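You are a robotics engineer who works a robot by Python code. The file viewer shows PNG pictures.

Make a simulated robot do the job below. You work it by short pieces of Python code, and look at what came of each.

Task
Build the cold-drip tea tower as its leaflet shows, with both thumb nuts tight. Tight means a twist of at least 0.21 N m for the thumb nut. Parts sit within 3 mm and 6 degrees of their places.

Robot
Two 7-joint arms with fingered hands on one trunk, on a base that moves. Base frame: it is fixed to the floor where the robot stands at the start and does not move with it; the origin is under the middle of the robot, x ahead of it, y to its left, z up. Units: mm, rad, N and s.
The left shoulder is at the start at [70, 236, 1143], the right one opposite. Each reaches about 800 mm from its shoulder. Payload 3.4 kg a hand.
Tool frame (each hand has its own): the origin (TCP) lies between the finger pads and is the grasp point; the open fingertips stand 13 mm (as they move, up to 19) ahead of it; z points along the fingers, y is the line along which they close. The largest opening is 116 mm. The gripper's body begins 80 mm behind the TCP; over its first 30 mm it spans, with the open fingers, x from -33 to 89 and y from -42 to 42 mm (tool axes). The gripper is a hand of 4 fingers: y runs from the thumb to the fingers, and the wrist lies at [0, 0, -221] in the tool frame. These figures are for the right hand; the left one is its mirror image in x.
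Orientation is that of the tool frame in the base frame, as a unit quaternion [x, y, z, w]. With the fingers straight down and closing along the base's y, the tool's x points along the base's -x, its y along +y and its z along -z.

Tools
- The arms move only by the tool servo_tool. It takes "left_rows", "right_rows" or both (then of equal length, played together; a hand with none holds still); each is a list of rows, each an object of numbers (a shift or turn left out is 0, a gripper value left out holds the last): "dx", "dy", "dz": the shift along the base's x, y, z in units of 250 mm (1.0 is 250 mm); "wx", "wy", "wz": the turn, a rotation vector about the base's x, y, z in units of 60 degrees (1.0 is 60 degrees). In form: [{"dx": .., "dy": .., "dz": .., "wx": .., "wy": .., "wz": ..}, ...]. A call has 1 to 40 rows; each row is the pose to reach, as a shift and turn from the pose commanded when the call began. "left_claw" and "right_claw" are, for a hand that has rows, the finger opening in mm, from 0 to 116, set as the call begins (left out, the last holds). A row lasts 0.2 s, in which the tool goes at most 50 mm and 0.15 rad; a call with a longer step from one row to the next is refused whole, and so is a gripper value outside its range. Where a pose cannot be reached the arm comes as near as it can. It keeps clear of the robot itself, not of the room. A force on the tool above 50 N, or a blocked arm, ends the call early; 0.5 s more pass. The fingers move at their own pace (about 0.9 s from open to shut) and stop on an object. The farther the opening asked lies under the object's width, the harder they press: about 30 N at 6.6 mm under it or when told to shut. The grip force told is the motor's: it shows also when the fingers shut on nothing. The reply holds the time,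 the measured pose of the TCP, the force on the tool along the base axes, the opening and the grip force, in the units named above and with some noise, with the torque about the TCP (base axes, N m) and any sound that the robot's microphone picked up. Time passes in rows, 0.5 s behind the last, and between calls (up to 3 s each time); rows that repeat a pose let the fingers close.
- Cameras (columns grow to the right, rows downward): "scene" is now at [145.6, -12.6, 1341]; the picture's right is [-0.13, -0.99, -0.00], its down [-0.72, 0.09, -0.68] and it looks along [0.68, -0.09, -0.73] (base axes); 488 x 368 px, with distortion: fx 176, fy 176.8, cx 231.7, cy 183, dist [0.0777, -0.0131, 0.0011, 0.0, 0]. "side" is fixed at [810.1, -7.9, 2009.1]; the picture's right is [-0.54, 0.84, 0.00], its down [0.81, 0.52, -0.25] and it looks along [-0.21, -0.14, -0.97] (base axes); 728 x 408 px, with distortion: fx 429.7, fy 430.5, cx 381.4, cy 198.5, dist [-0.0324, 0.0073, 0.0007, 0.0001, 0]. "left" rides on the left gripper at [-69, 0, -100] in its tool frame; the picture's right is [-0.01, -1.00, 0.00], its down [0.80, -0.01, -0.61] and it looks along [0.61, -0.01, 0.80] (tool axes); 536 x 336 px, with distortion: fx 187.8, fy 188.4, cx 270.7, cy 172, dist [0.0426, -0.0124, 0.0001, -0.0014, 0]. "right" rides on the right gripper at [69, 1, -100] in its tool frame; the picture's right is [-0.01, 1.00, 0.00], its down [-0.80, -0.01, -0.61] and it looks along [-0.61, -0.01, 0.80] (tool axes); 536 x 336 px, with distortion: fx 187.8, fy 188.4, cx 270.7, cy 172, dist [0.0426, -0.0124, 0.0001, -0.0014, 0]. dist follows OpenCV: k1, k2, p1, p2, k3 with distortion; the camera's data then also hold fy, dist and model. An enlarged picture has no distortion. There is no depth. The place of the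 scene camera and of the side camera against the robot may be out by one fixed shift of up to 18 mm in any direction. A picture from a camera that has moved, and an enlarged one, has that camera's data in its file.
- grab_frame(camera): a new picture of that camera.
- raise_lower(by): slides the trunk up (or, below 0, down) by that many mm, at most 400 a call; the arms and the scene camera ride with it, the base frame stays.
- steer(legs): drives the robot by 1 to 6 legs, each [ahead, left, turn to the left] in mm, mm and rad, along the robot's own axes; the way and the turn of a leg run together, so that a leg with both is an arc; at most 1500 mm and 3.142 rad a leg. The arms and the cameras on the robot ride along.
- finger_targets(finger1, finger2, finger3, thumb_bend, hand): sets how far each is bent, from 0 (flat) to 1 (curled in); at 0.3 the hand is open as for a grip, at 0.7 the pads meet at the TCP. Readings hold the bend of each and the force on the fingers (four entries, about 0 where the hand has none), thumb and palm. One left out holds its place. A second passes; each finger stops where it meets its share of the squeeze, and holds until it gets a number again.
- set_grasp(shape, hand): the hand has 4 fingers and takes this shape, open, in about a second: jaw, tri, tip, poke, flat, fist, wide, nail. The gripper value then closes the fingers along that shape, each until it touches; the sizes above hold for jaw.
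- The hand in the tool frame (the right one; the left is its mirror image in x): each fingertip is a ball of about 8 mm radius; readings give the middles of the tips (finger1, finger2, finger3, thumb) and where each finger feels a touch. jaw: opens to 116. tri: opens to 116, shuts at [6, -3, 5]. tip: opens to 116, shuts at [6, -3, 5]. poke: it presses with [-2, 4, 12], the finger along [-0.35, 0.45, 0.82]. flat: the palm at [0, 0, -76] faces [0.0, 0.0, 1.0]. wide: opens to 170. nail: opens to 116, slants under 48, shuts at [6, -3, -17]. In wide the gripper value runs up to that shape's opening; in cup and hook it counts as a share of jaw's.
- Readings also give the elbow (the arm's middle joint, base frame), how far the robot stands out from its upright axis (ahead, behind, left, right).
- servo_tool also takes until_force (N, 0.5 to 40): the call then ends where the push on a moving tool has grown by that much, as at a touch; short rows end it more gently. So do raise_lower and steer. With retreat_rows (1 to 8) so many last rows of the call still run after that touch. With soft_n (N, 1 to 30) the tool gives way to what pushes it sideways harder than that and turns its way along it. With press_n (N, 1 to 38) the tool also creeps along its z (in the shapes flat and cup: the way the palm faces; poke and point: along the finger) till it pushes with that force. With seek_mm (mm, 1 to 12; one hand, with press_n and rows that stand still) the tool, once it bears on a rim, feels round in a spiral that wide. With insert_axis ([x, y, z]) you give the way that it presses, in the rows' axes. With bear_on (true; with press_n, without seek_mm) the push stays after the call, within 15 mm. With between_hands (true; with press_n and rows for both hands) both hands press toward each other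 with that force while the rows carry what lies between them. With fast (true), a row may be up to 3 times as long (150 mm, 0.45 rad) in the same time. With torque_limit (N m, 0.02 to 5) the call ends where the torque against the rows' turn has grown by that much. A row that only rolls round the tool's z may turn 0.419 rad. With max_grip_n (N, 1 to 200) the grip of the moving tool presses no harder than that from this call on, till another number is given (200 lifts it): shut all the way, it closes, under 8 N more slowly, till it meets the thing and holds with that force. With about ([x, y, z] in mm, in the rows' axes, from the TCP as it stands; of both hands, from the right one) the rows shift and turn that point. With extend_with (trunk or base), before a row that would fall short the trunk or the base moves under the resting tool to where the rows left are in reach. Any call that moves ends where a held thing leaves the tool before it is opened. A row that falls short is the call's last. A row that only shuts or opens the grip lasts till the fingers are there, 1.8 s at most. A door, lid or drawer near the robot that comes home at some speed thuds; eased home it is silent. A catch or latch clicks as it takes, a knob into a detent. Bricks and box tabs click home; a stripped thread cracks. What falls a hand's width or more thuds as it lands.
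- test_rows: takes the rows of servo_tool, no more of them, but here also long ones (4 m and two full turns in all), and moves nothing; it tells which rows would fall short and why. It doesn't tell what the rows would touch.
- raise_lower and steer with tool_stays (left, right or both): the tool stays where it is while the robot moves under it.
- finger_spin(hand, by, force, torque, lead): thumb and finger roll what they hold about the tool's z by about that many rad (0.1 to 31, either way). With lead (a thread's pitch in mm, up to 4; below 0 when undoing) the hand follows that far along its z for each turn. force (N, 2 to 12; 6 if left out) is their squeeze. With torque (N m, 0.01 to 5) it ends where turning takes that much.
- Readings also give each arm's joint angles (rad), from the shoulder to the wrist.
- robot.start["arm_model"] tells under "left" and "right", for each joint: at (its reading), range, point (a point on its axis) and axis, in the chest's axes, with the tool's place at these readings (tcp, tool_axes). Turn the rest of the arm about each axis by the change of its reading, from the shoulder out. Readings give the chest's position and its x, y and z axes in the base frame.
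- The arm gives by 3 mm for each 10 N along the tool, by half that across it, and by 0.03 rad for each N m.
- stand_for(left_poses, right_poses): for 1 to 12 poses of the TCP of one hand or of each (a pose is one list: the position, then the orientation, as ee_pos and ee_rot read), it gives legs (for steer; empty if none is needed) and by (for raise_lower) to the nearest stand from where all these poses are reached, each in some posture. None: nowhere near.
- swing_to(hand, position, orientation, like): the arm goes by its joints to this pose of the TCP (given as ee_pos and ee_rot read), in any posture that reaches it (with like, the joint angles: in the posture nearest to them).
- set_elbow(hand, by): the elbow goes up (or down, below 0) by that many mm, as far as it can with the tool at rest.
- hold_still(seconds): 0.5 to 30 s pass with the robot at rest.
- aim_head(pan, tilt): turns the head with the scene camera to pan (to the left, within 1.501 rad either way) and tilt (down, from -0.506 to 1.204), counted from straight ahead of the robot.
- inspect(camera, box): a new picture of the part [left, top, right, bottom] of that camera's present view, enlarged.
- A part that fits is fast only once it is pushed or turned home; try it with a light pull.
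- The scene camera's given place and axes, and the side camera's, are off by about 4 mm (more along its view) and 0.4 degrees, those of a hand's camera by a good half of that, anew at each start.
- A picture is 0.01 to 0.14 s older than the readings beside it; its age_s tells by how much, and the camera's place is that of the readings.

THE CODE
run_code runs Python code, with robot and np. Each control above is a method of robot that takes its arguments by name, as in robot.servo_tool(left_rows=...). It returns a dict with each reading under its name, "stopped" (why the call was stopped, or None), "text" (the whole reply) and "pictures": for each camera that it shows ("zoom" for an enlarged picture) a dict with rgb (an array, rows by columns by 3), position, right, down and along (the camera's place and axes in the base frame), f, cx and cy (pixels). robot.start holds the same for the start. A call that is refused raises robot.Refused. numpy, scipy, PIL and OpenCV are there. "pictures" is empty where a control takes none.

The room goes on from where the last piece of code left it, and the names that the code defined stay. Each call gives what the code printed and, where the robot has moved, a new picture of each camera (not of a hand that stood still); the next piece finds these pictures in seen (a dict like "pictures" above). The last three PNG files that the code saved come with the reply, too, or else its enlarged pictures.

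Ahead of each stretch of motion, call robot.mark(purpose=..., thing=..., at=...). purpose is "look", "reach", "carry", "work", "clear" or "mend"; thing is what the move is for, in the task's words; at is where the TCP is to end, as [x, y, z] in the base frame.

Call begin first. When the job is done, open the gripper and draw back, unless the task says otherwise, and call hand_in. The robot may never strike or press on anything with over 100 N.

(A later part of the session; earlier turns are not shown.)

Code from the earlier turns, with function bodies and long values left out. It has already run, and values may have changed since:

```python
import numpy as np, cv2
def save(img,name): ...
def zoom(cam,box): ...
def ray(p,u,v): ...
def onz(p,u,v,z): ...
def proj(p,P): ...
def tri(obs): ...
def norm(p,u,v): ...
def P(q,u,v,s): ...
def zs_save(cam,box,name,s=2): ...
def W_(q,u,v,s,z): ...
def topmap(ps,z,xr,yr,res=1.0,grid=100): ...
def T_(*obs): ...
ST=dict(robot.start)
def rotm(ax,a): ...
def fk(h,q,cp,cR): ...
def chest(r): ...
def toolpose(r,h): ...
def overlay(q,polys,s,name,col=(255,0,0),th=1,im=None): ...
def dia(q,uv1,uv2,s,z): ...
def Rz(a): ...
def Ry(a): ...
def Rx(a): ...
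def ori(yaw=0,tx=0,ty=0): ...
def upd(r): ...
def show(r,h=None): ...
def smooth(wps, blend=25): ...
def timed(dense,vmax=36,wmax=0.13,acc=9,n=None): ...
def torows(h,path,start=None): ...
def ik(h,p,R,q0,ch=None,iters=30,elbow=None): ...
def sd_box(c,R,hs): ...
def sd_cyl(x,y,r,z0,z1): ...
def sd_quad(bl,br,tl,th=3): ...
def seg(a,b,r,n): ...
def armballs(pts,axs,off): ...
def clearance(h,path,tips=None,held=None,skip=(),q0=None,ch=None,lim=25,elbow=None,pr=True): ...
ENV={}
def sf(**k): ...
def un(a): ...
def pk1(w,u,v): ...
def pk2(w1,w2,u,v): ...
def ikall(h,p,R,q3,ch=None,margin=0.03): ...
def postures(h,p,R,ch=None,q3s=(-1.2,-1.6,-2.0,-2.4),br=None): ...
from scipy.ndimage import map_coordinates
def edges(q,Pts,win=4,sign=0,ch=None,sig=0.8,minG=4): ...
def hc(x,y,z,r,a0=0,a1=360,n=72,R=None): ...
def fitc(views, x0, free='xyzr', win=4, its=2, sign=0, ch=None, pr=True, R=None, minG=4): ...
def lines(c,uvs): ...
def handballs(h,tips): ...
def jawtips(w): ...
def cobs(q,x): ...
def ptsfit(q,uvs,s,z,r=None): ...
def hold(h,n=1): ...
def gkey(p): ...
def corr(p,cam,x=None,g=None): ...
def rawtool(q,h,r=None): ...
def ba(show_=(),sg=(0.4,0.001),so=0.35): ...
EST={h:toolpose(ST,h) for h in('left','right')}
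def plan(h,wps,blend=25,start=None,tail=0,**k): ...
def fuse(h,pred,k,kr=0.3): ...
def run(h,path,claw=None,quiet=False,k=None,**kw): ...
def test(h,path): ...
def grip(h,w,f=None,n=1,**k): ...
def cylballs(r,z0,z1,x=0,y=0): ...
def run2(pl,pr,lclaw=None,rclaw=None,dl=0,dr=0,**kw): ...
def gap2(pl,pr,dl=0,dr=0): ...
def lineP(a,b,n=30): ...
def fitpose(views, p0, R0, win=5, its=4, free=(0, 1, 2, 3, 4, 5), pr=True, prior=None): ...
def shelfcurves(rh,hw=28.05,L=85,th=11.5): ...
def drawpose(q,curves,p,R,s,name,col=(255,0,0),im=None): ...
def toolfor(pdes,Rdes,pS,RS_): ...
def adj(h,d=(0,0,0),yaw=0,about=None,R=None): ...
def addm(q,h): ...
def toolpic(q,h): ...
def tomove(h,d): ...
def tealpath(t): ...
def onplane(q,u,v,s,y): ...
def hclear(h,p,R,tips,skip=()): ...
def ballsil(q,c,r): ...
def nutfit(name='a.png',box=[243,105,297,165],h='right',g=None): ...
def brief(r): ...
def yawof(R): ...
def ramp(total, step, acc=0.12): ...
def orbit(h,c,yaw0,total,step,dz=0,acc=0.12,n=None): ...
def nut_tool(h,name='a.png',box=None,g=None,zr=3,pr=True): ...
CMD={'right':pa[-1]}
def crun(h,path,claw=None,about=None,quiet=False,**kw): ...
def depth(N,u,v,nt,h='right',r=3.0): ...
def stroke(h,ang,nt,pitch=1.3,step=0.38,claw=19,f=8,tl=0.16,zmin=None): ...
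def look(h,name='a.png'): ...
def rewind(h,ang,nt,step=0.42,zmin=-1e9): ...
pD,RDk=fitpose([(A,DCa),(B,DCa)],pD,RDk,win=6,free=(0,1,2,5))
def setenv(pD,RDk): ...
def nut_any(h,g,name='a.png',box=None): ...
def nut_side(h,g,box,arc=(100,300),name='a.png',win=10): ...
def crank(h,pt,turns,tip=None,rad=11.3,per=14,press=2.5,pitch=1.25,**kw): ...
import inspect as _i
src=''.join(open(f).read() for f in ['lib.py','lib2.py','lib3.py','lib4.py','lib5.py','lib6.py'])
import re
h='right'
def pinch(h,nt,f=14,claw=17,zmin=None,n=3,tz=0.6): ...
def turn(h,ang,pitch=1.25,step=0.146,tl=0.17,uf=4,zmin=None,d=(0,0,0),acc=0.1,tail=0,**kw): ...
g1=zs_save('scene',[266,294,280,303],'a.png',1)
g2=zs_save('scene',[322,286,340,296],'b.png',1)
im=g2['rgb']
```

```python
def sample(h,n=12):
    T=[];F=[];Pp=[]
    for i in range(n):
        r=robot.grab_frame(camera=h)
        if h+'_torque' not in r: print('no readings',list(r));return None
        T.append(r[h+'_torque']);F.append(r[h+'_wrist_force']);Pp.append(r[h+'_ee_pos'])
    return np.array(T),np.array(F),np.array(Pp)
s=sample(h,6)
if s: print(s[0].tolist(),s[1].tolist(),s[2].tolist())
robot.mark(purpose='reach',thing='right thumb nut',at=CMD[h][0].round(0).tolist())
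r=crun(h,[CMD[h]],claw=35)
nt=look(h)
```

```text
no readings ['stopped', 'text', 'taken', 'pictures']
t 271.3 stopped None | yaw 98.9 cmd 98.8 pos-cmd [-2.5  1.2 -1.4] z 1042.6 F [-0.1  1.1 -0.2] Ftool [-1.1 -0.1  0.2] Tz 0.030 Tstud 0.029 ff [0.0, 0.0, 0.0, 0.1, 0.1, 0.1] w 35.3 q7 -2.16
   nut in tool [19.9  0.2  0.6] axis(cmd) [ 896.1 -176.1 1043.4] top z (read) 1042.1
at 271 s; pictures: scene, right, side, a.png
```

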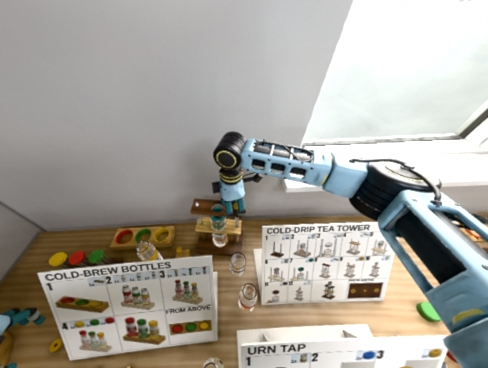

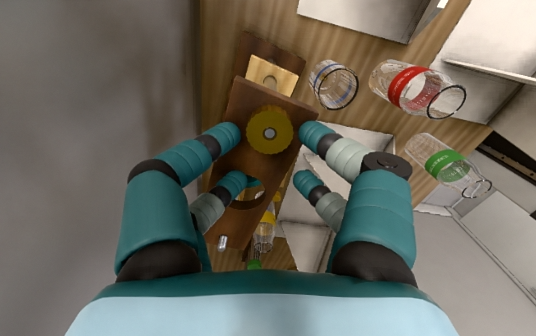

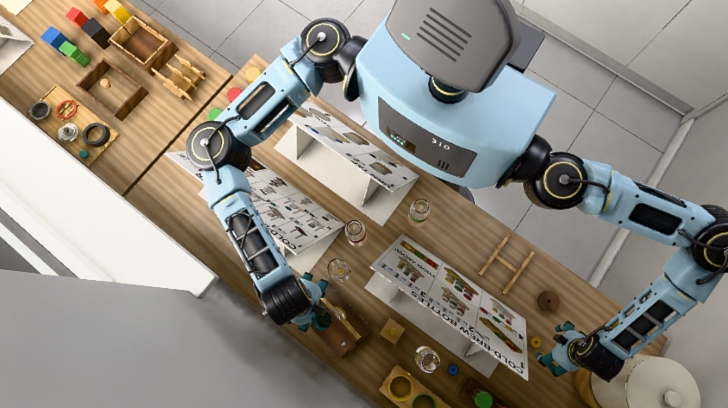

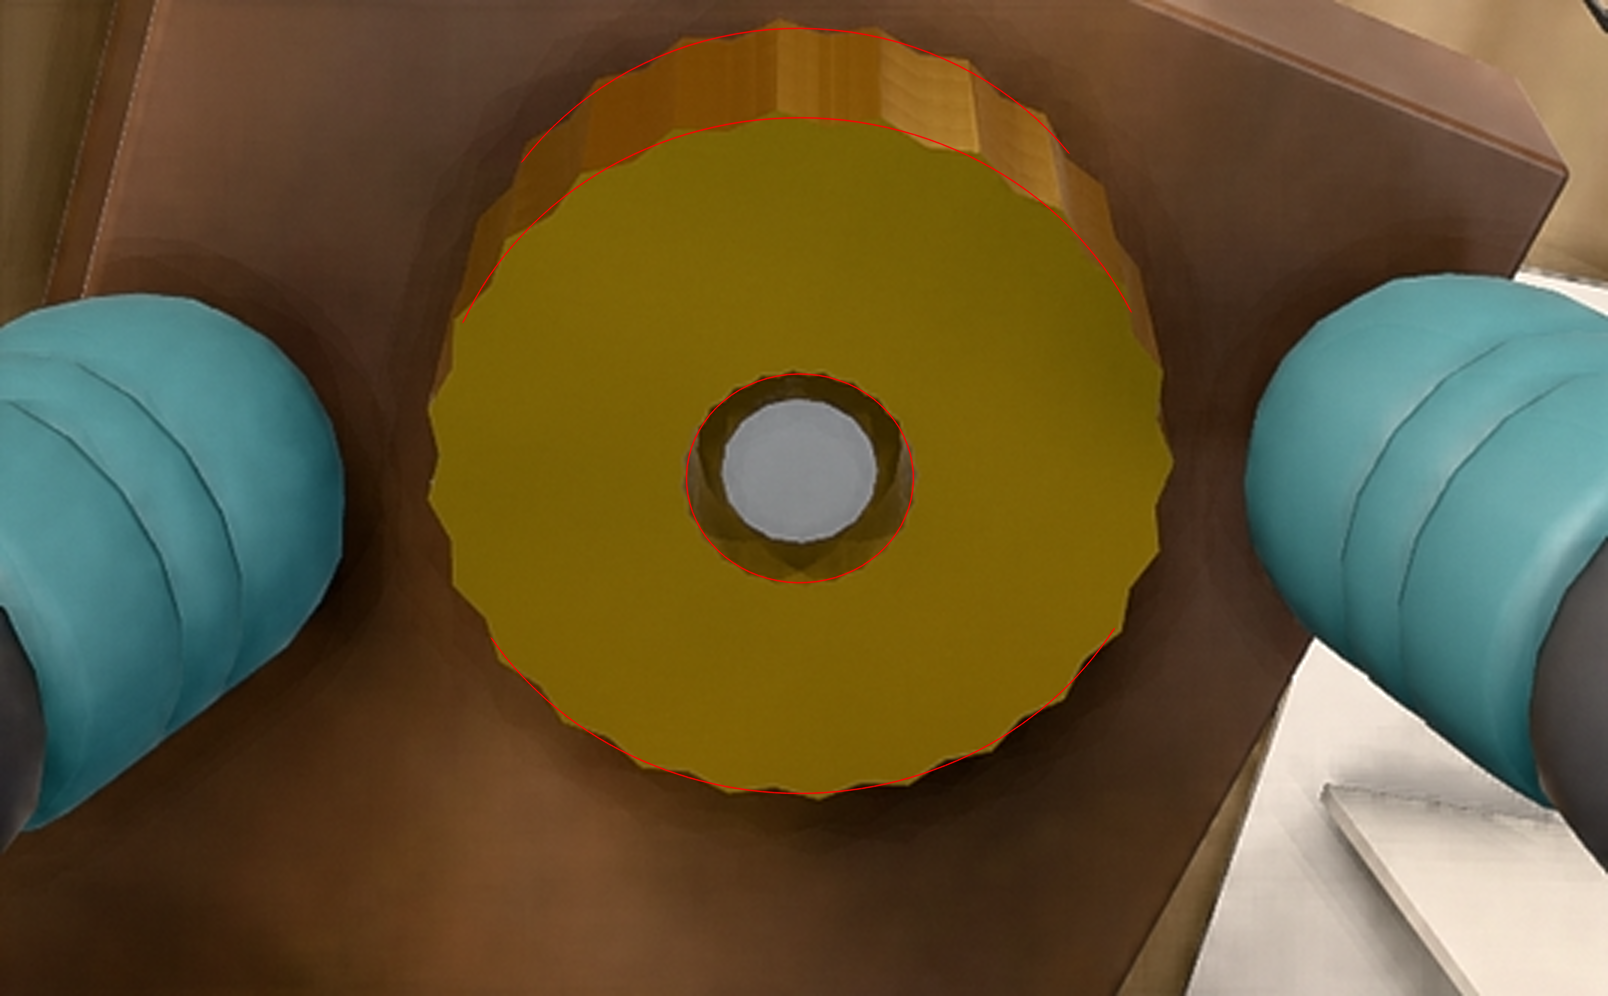

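```python
def phase(h,nt,N=None,pr=True):
    N=N or zs_save(h,[241,103,299,167] if h=='right' else [241,100,299,164],'ph.png',1);tp=toolpic(N,h)
    a0=0 if h=='right' else 180;im=cv2.GaussianBlur(N['rgb'].astype(np.float32),(0,0),0.8);z=0
    for lo,hi,dz in((a0+125,a0+235,0),(a0-40,a0+40,10)):
        A=np.radians(np.arange(lo,hi,0.5));rr=np.arange(13.0,15.2,0.02)
        X=np.stack([nt[0]+np.cos(A)[:,None]*rr,nt[1]+np.sin(A)[:,None]*rr,nt[2]+dz+0*A[:,None]*rr],-1);uv=proj(tp,X.reshape(-1,3))
        pf=np.stack([map_coordinates(im[...,k],[uv[:,1],uv[:,0]],order=3,prefilter=False,mode='nearest') for k in range(3)],-1).reshape(len(A),len(rr),3)
        e=rr[np.linalg.norm(np.gradient(pf,axis=1),axis=2).argmax(1)];e=e-np.polyval(np.polyfit(A,e,2),A);e=np.clip(e,-.4,.4)
        zz=(e*np.exp(24j*A)).mean();z+=zz
        if pr: print('   arc phase %.2f amp %.3f'%(np.degrees(np.angle(zz))/24%15,abs(zz)))
    ph=np.degrees(np.angle(z))/24%15
    return ph
ph0=phase(h,nt);y0=yawof(toolpose(ST,h)[1]);print('phase',ph0,'world',(y0-ph0)%15)
robot.mark(purpose='work',thing='right thumb nut',at=CMD[h][0].round(0).tolist())
r=pinch(h,nt,f=30,claw=8,n=6,tz=0.3)
print(r['right_fingertips'],r.get('right_touch'),r['right_gripper_force'])
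nt2=look(h);print(phase(h,nt2))
```

```text
arc phase 12.89 amp 0.112
   arc phase 12.64 amp 0.107
phase 12.766084921774292 world 11.154833712035995
t 272.6 stopped None | yaw 99.1 cmd 98.8 pos-cmd [-2.6  4.5 -1.2] z 1042.5 F [-1.3  3.6  0.3] Ftool [-3.8  0.7 -0.3] Tz 0.050 Tstud 0.064 ff [30.4, 0.0, 0.0, 0.1, 30.1, 0.1] w 20.8 q7 -2.16
[[18.8, 17.6, 4.2], [-19.3, 5.2, -1.0], [-19.1, -4.7, -1.6], [19.5, -17.6, 3.5]] [[20.4, 14.3, 4.3], None, None, [20.3, -12.8, 3.0]] 30.6
   nut in tool [21.4  0.5 -0.6] axis(cmd) [ 896.3 -178.8 1044.3] top z (read) 1043.1
   arc phase 12.90 amp 0.110
   arc phase 12.66 amp 0.067
12.80682521403854
at 273 s; pictures: scene, right, side, a.png, ph.png
```

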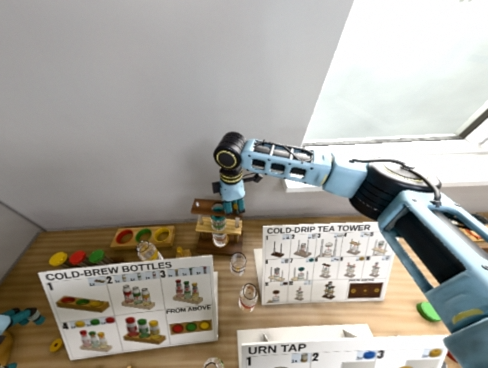

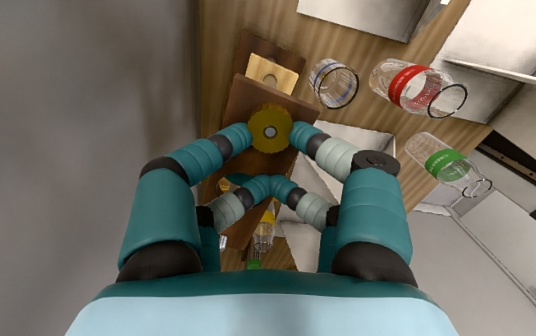

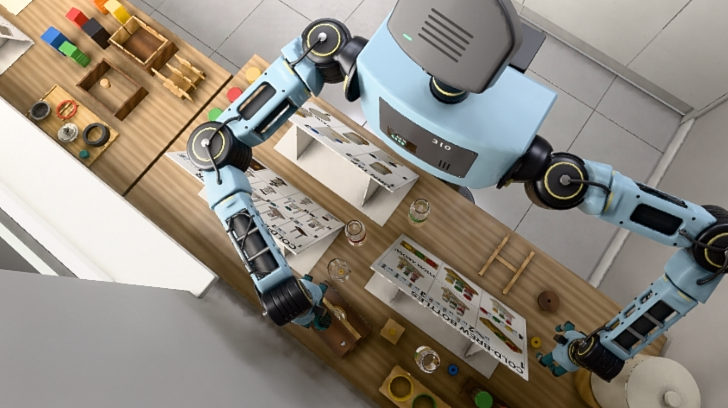

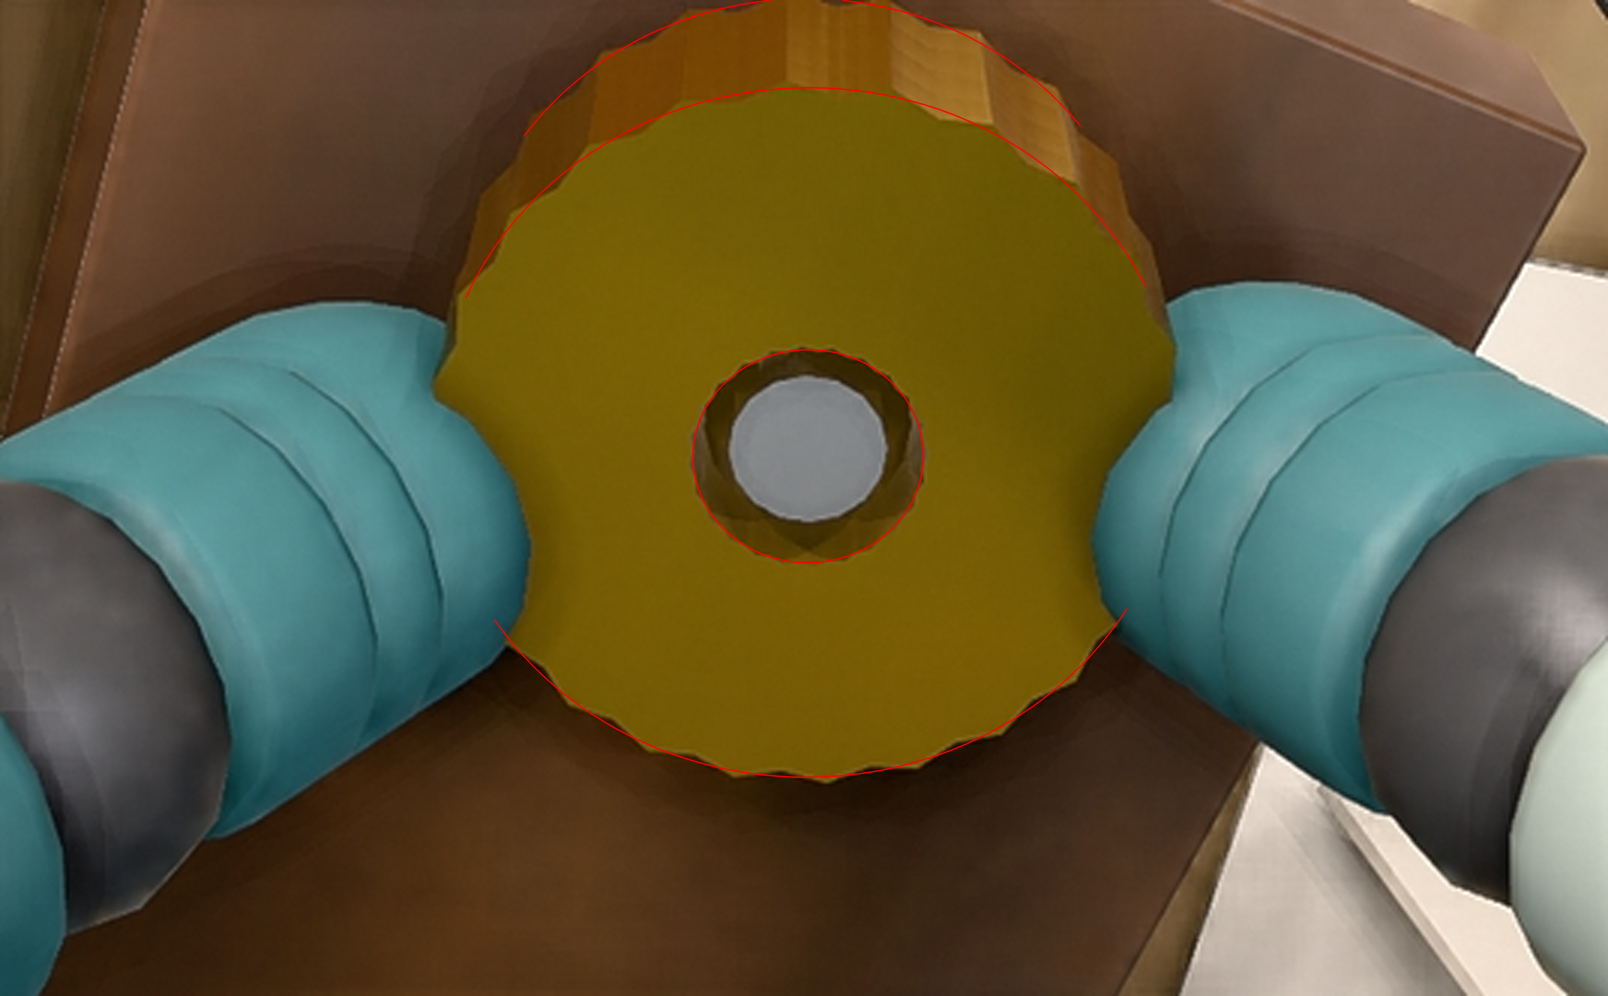

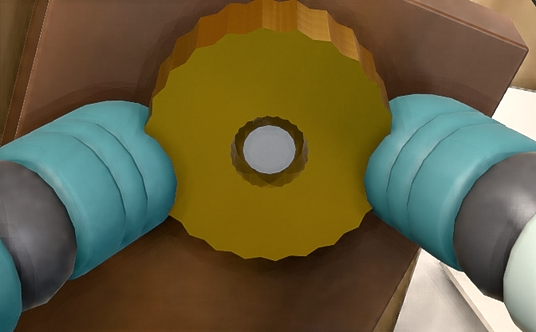

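```python
robot.mark(purpose='mend',thing='right thumb nut',at=CMD[h][0].round(0).tolist())
p,R=CMD[h]
r=crun(h,[(p+R@[-0.5,0,0],R),(p+R@[-0.2,0,0],R)],claw=33)
nt=look(h);print(phase(h,nt,pr=False),r['right_fingertips'])
```

```text
t 274.5 stopped None | yaw 98.9 cmd 98.8 pos-cmd [-2.6  2.  -1.3] z 1042.4 F [-0.3 -0.1 -0.1] Ftool [0.1 0.3 0.1] Tz 0.020 Tstud 0.026 ff [0.0, 0.0, 0.1, 0.1, 0.0, 0.0] w 32.7 q7 -2.16
   nut in tool [19.  -0.3 -0.4] axis(cmd) [ 896.7 -176.1 1044.1] top z (read) 1042.8
12.750757995972304 [[17.8, 24.6, 5.9], [-19.2, 24.5, 3.3], [-18.4, -22.8, 4.3], [19.4, -24.9, 4.5]]
at 274 s; pictures: scene, right, side, a.png, ph.png
```

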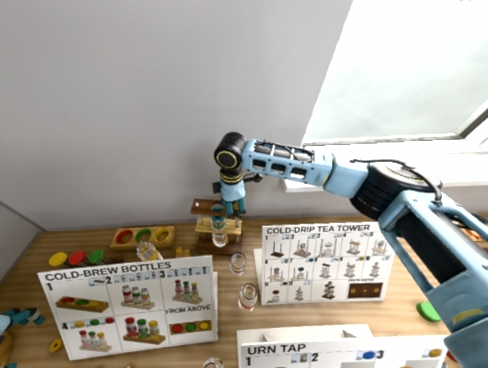

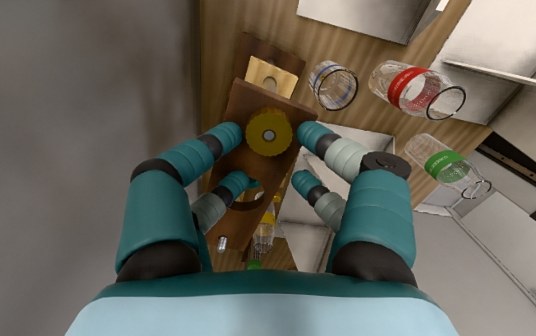

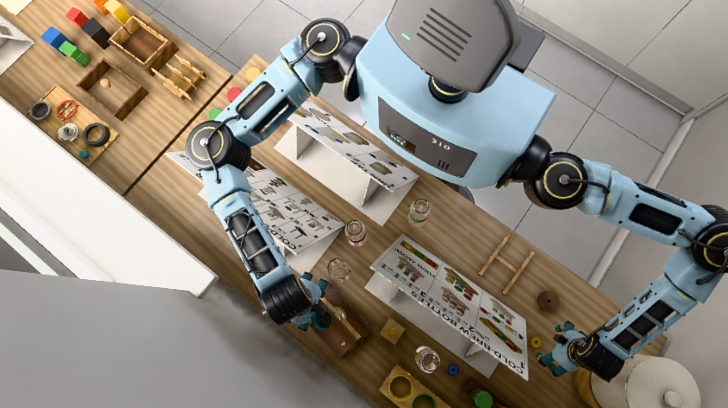

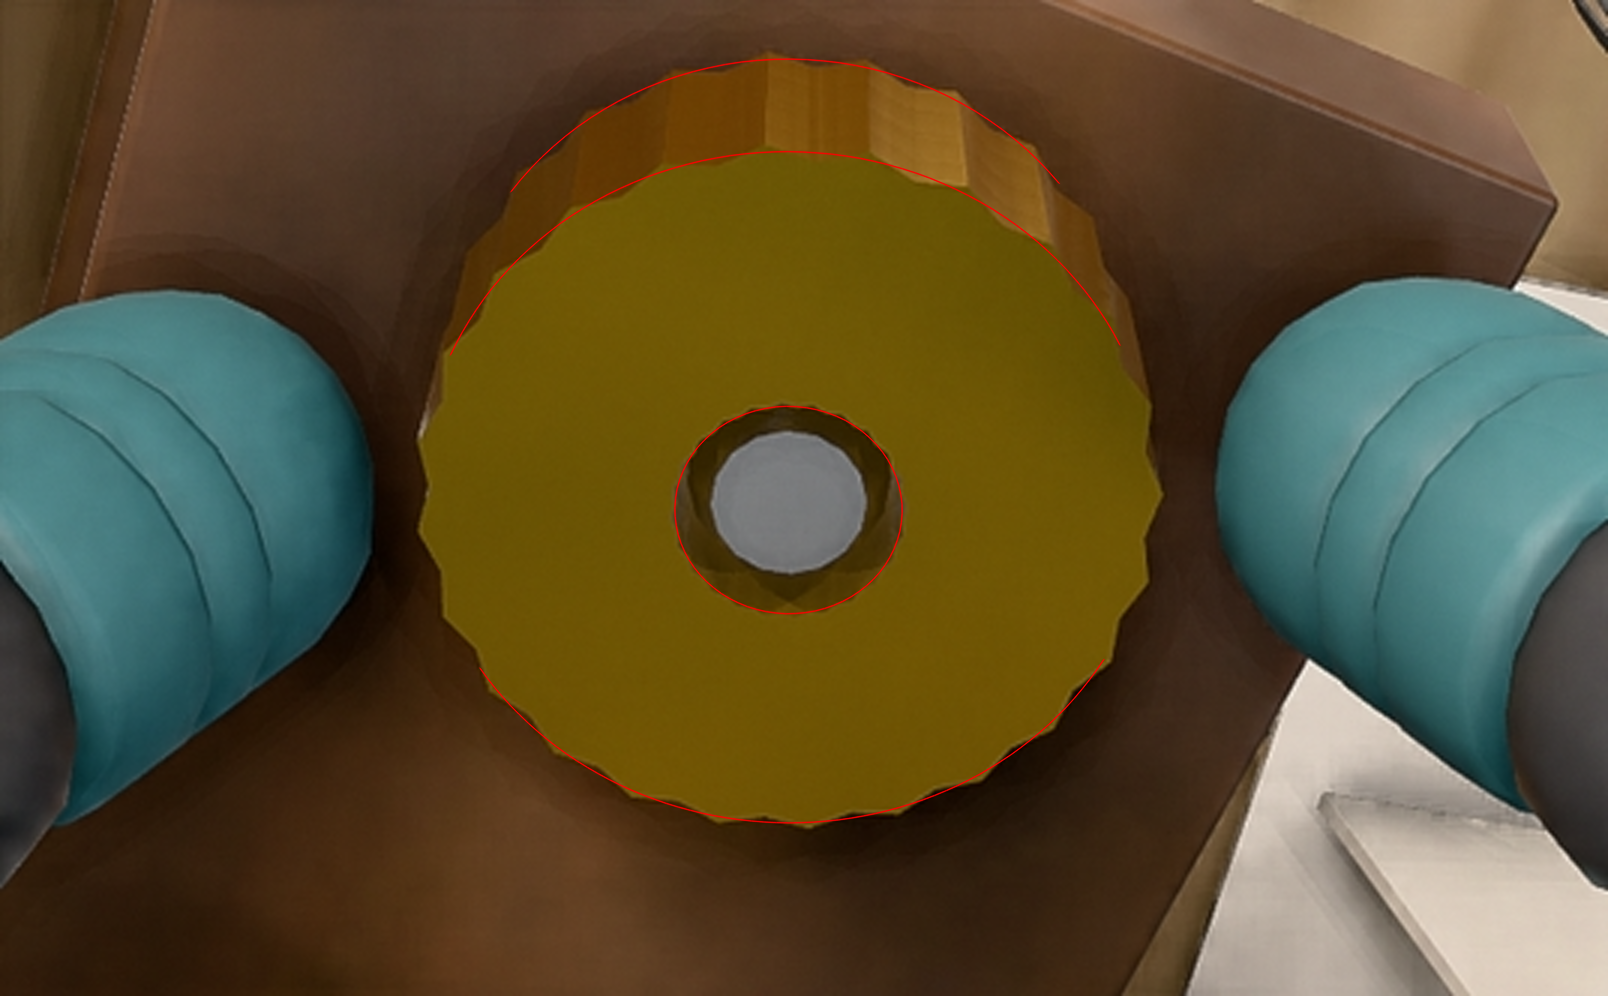

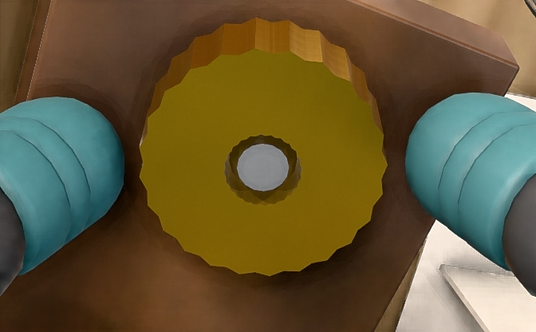

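```python
robot.mark(purpose='work',thing='right thumb nut',at=CMD[h][0].round(0).tolist())
r=crun(h,[CMD[h]]*4,claw=12,max_grip_n=27)
print(r['right_fingertips'],r.get('right_touch'),r['right_gripper_force'])
nt2=look(h);print(phase(h,nt2,pr=False))
```

```text
t 275.8 stopped None | yaw 99.1 cmd 98.8 pos-cmd [-2.3  2.9 -2.5] z 1041.2 F [-0.2  1.1 -0. ] Ftool [-1.1  0.1  0. ] Tz 0.010 Tstud 0.012 ff [24.8, 0.0, 0.0, 0.0, 24.8, 0.0] w 21.8 q7 -2.16
[[18.8, 18.1, 4.5], [-19.4, 5.1, -0.1], [-18.9, -4.9, -0.2], [18.2, -18.3, 2.9]] [[20.0, 13.7, 4.4], None, None, [18.6, -14.0, 2.5]] 27.1
   nut in tool [20.1 -0.1 -1.1] axis(cmd) [ 896.7 -177.3 1044.9] top z (read) 1042.4
12.794638399648878
at 276 s; pictures: scene, right, side, a.png, ph.png
```

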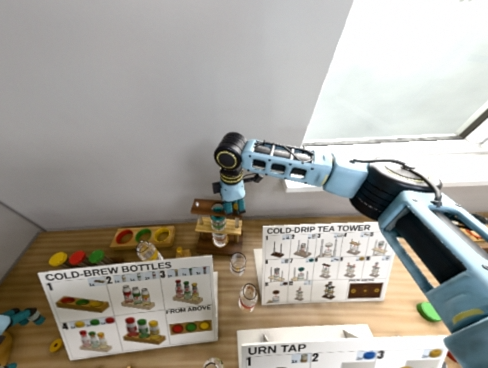

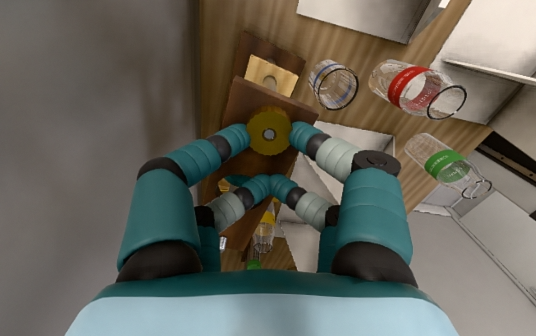

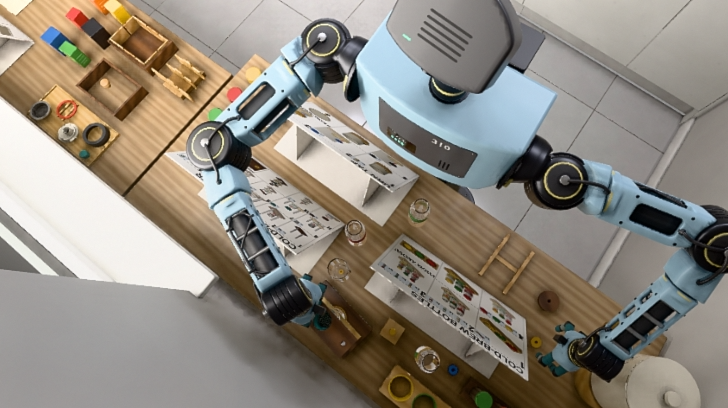

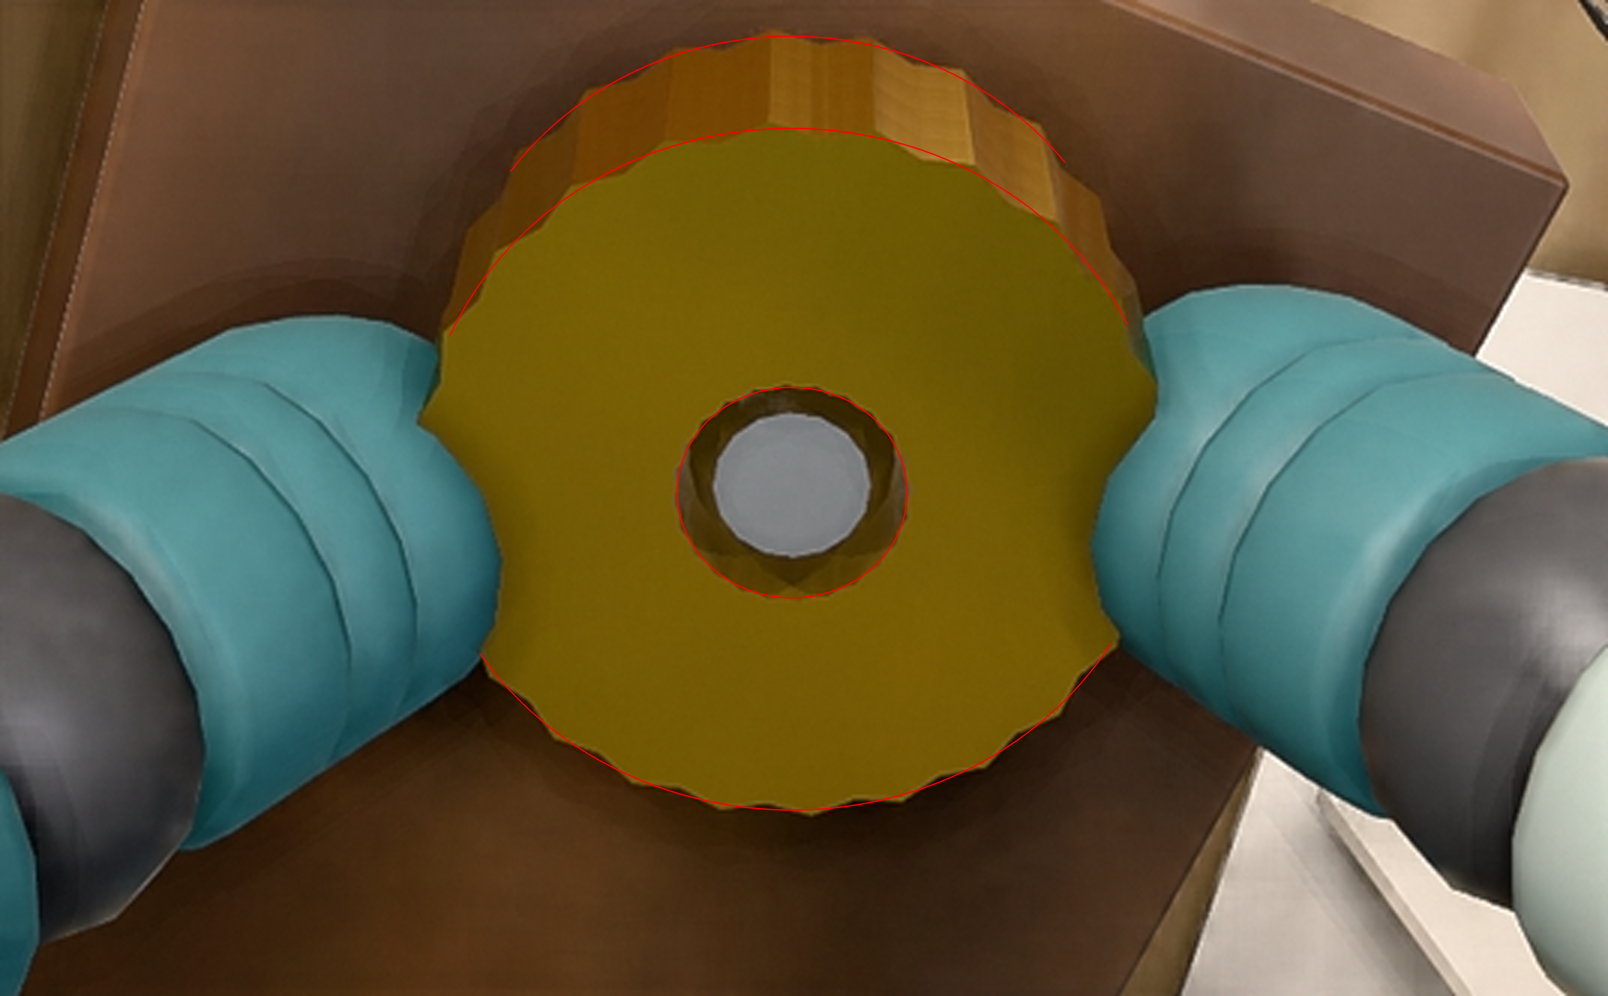

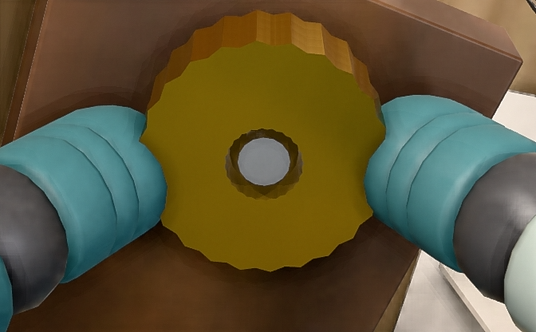

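```python
y1=yawof(toolpose(ST,h)[1]);ph1=phase(h,nt2,pr=False)
r=turn(h,0.9,pitch=0.5,step=0.05,tl=0.29,uf=4,d=CMD[h][1]@[0.5,0,0],acc=0.03)
print(r['right_fingertips'],r.get('right_touch'),r['right_gripper_force'],r['right_torque'])
nt2=look(h);ph2=phase(h,nt2);print('hand turned',y1-yawof(toolpose(ST,h)[1]),'phase',ph1,ph2)
```

```text
t 283.2 stopped stopped in row 19 (right hand): the torque grew by the amount asked; the commanded pose is now the measured one | yaw 49.0 cmd 49.0 pos-cmd [-2.8  1.3 -2.2] z 1041.4 F [-1.3  0.9  0.8] Ftool [ 0.2  1.6 -0.8] Tz 0.270 Tstud 0.299 ff [27.8, 0.0, 0.0, 0.0, 26.6, 0.0] w 20.9 q7 -1.35
[[18.8, 18.1, 4.5], [-19.4, 5.1, -0.1], [-18.9, -4.9, -0.2], [18.2, -18.3, 2.9]] [[18.3, 14.1, 4.1], None, None, [19.8, -14.4, 3.4]] 26.6 [0.03, 0.04, 0.27]
   nut in tool [18.5 -0.3 -0.2] axis(cmd) [ 896.7 -176.6 1043.9] top z (read) 1041.7
   arc phase 6.71 amp 0.113
   arc phase 6.68 amp 0.106
hand turned 50.05320079528535 phase 12.788864063246512 6.698171205645767
at 283 s; pictures: scene, right, side, a.png, ph.png
```

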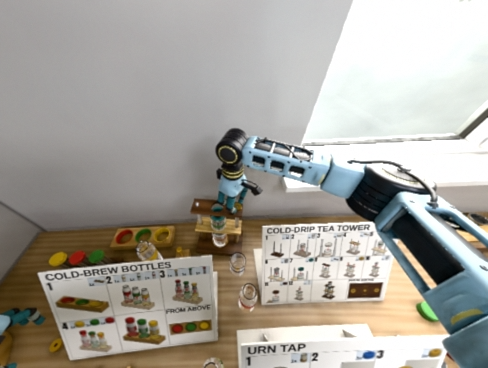

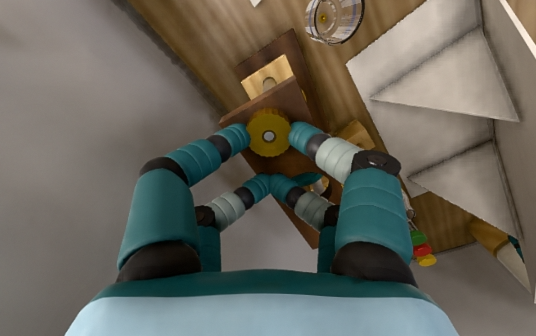

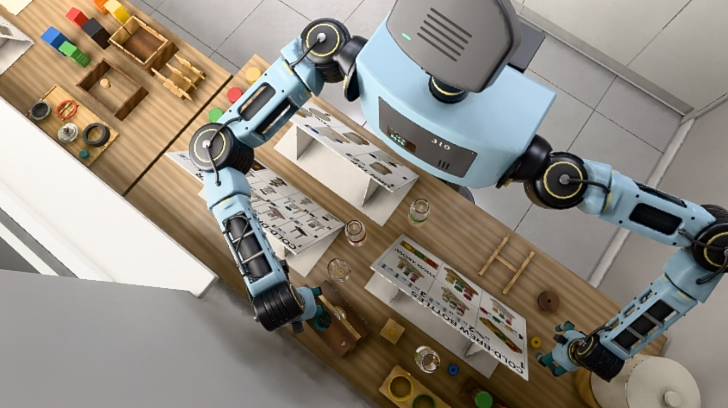

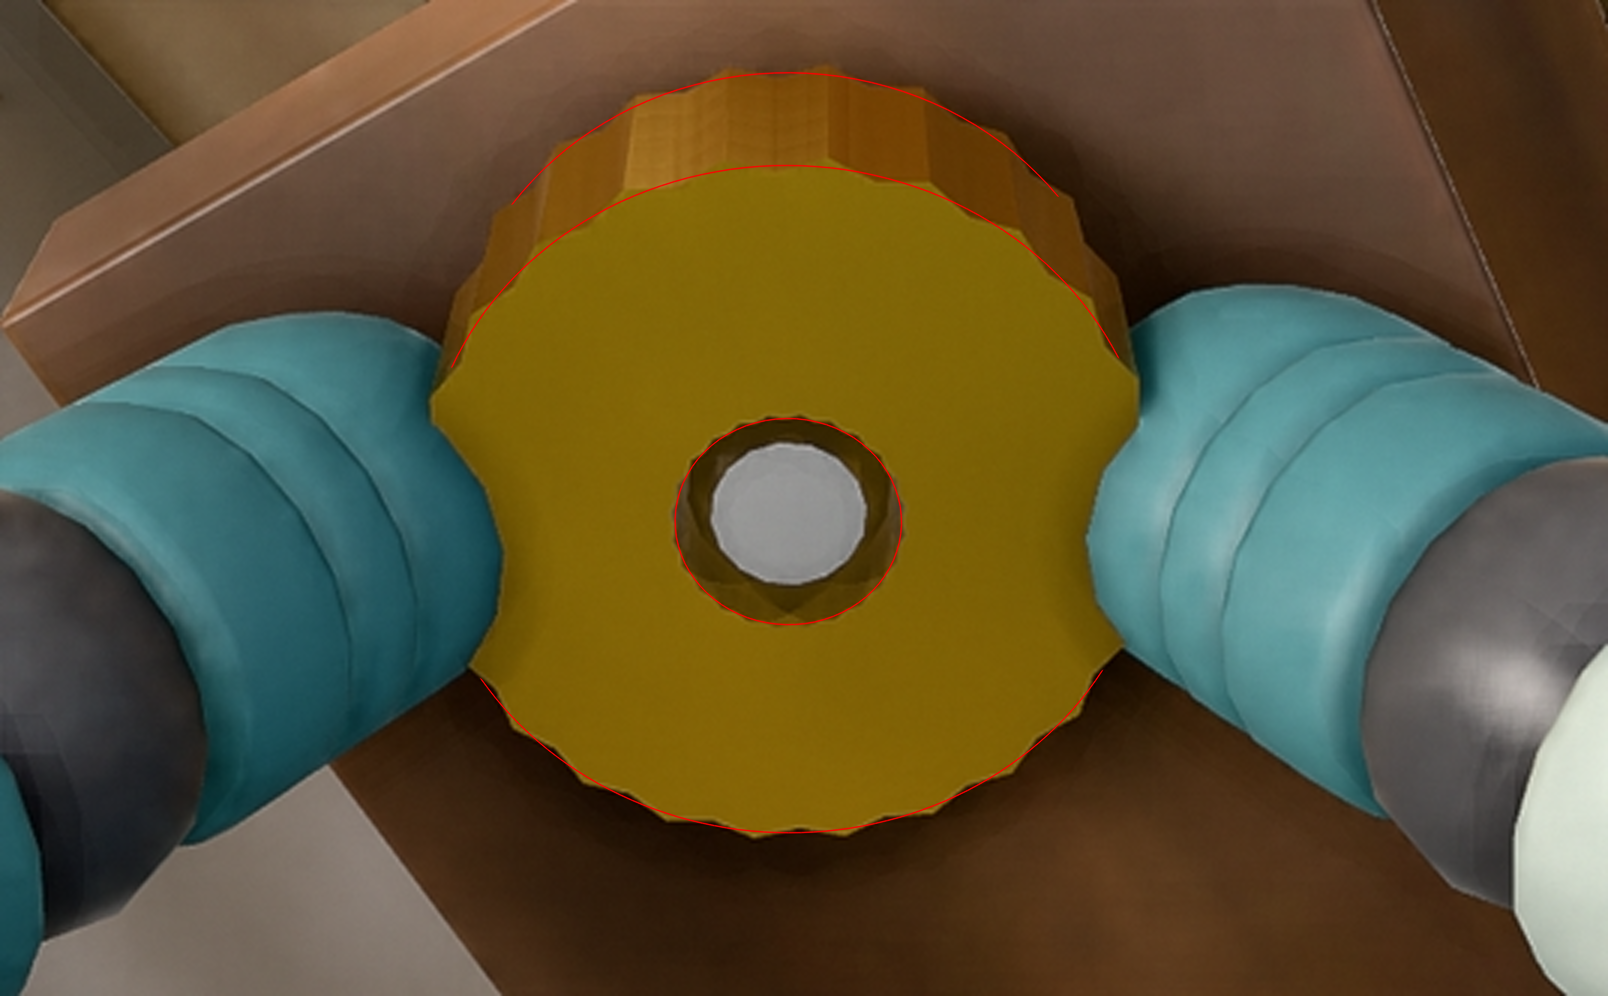

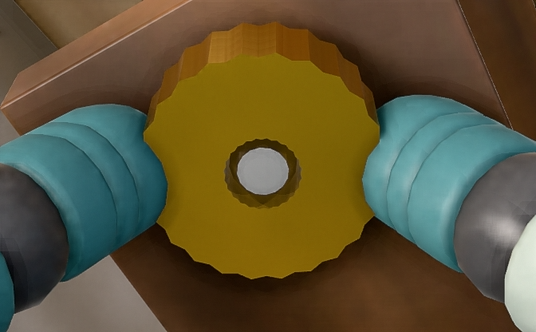

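```python
CMD['right']=toolpose(ST,'right');EST['right']=CMD['right']
print(list(ENV))
nL=np.array([664.5,395.9,775.0])
for px in (-18.7,18.7):
    print('pair',px)
    for yaw in range(-180,180,15):
        R=ori(yaw);p=nL-R@np.array([px,0,1.5])
        c0=hclear('left',p,R,jawtips(38),skip=('table',))
        c1=min(hclear('left',p+[0,0,dz],R,jawtips(38),skip=('table',))[0] for dz in (30,60,100))
        if c0[0][0]>0: print(yaw,c0[:2],c1)
g1=zs_save('left',[130,40,410,260],'a.png',3)
g2=zs_save('side',[480,280,620,400],'b.png',2)
g3=zs_save('scene',[0,260,120,368],'c.png',2)
```

```text
['table', 'wall', 'leftwall', 'sill', 'leafB', 'leafT', 'leafU', 'footB', 'footT', 'ribsT', 'gbottle', 'rbottle', 'ybottle', 'urn', 'tap', 'brack', 'infusers', 'base', 'postR', 'postL', 'blue', 'pin', 'gcap', 'nutL', 'lid', 'carafe', 'light', 'green', 'dark']
pair -18.7
-165 [(3.6, 'fingers', 'nutL'), (5.9, 'fingers', 'leafB')] (-0.9, 'fingers', 'leafB')
-150 [(3.5, 'fingers', 'nutL'), (14.3, 'fingers', 'leafB')] (4.5, 'fingers', 'leafB')
-135 [(3.5, 'fingers', 'nutL'), (20.8, 'palm', 'leafB')] (12.8, 'fingers', 'leafB')
-120 [(3.5, 'fingers', 'nutL'), (27.1, 'palm', 'leafB')] (18.9, 'fingers', 'nutL')
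-105 [(3.6, 'fingers', 'nutL'), (18.4, 'cam', 'leafB')] (18.9, 'fingers', 'nutL')
-90 [(3.7, 'fingers', 'nutL'), (5.7, 'cam', 'leafB')] (19.0, 'fingers', 'nutL')
-45 [(3.1, 'cam', 'leafB'), (4.2, 'fingers', 'nutL')] (3.0, 'cam', 'leafB')
-30 [(4.0, 'fingers', 'nutL'), (5.3, 'fingers', 'leafB')] (14.3, 'fingers', 'leafB')
90 [(3.7, 'fingers', 'nutL'), (4.6, 'palm', 'leafB')] (5.8, 'palm', 'leafB')
pair 18.7
-90 [(3.7, 'cam', 'leafB'), (3.7, 'fingers', 'nutL')] (5.8, 'palm', 'leafB')
15 [(3.6, 'fingers', 'nutL'), (5.9, 'fingers', 'leafB')] (-0.9, 'fingers', 'leafB')
30 [(3.5, 'fingers', 'nutL'), (14.3, 'fingers', 'leafB')] (4.5, 'fingers', 'leafB')
45 [(3.5, 'fingers', 'nutL'), (20.8, 'palm', 'leafB')] (12.8, 'fingers', 'leafB')
60 [(3.5, 'fingers', 'nutL'), (27.1, 'palm', 'leafB')] (18.9, 'fingers', 'nutL')
75 [(3.6, 'fingers', 'nutL'), (29.9, 'stub', 'leafB')] (18.9, 'fingers', 'nutL')
90 [(3.7, 'fingers', 'nutL'), (20.8, 'cam', 'urn')] (19.0, 'fingers', 'nutL')
105 [(3.8, 'fingers', 'nutL'), (19.8, 'cam', 'urn')] (19.0, 'fingers', 'nutL')
120 [(4.0, 'fingers', 'nutL'), (24.7, 'stub', 'leafB')] (19.1, 'fingers', 'nutL')
135 [(4.2, 'fingers', 'nutL'), (15.7, 'fingers', 'leafB')] (19.2, 'fingers', 'nutL')
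150 [(4.0, 'fingers', 'nutL'), (5.3, 'fingers', 'leafB')] (14.3, 'fingers', 'leafB')
at 283 s; pictures: a.png, b.png, c.png
```

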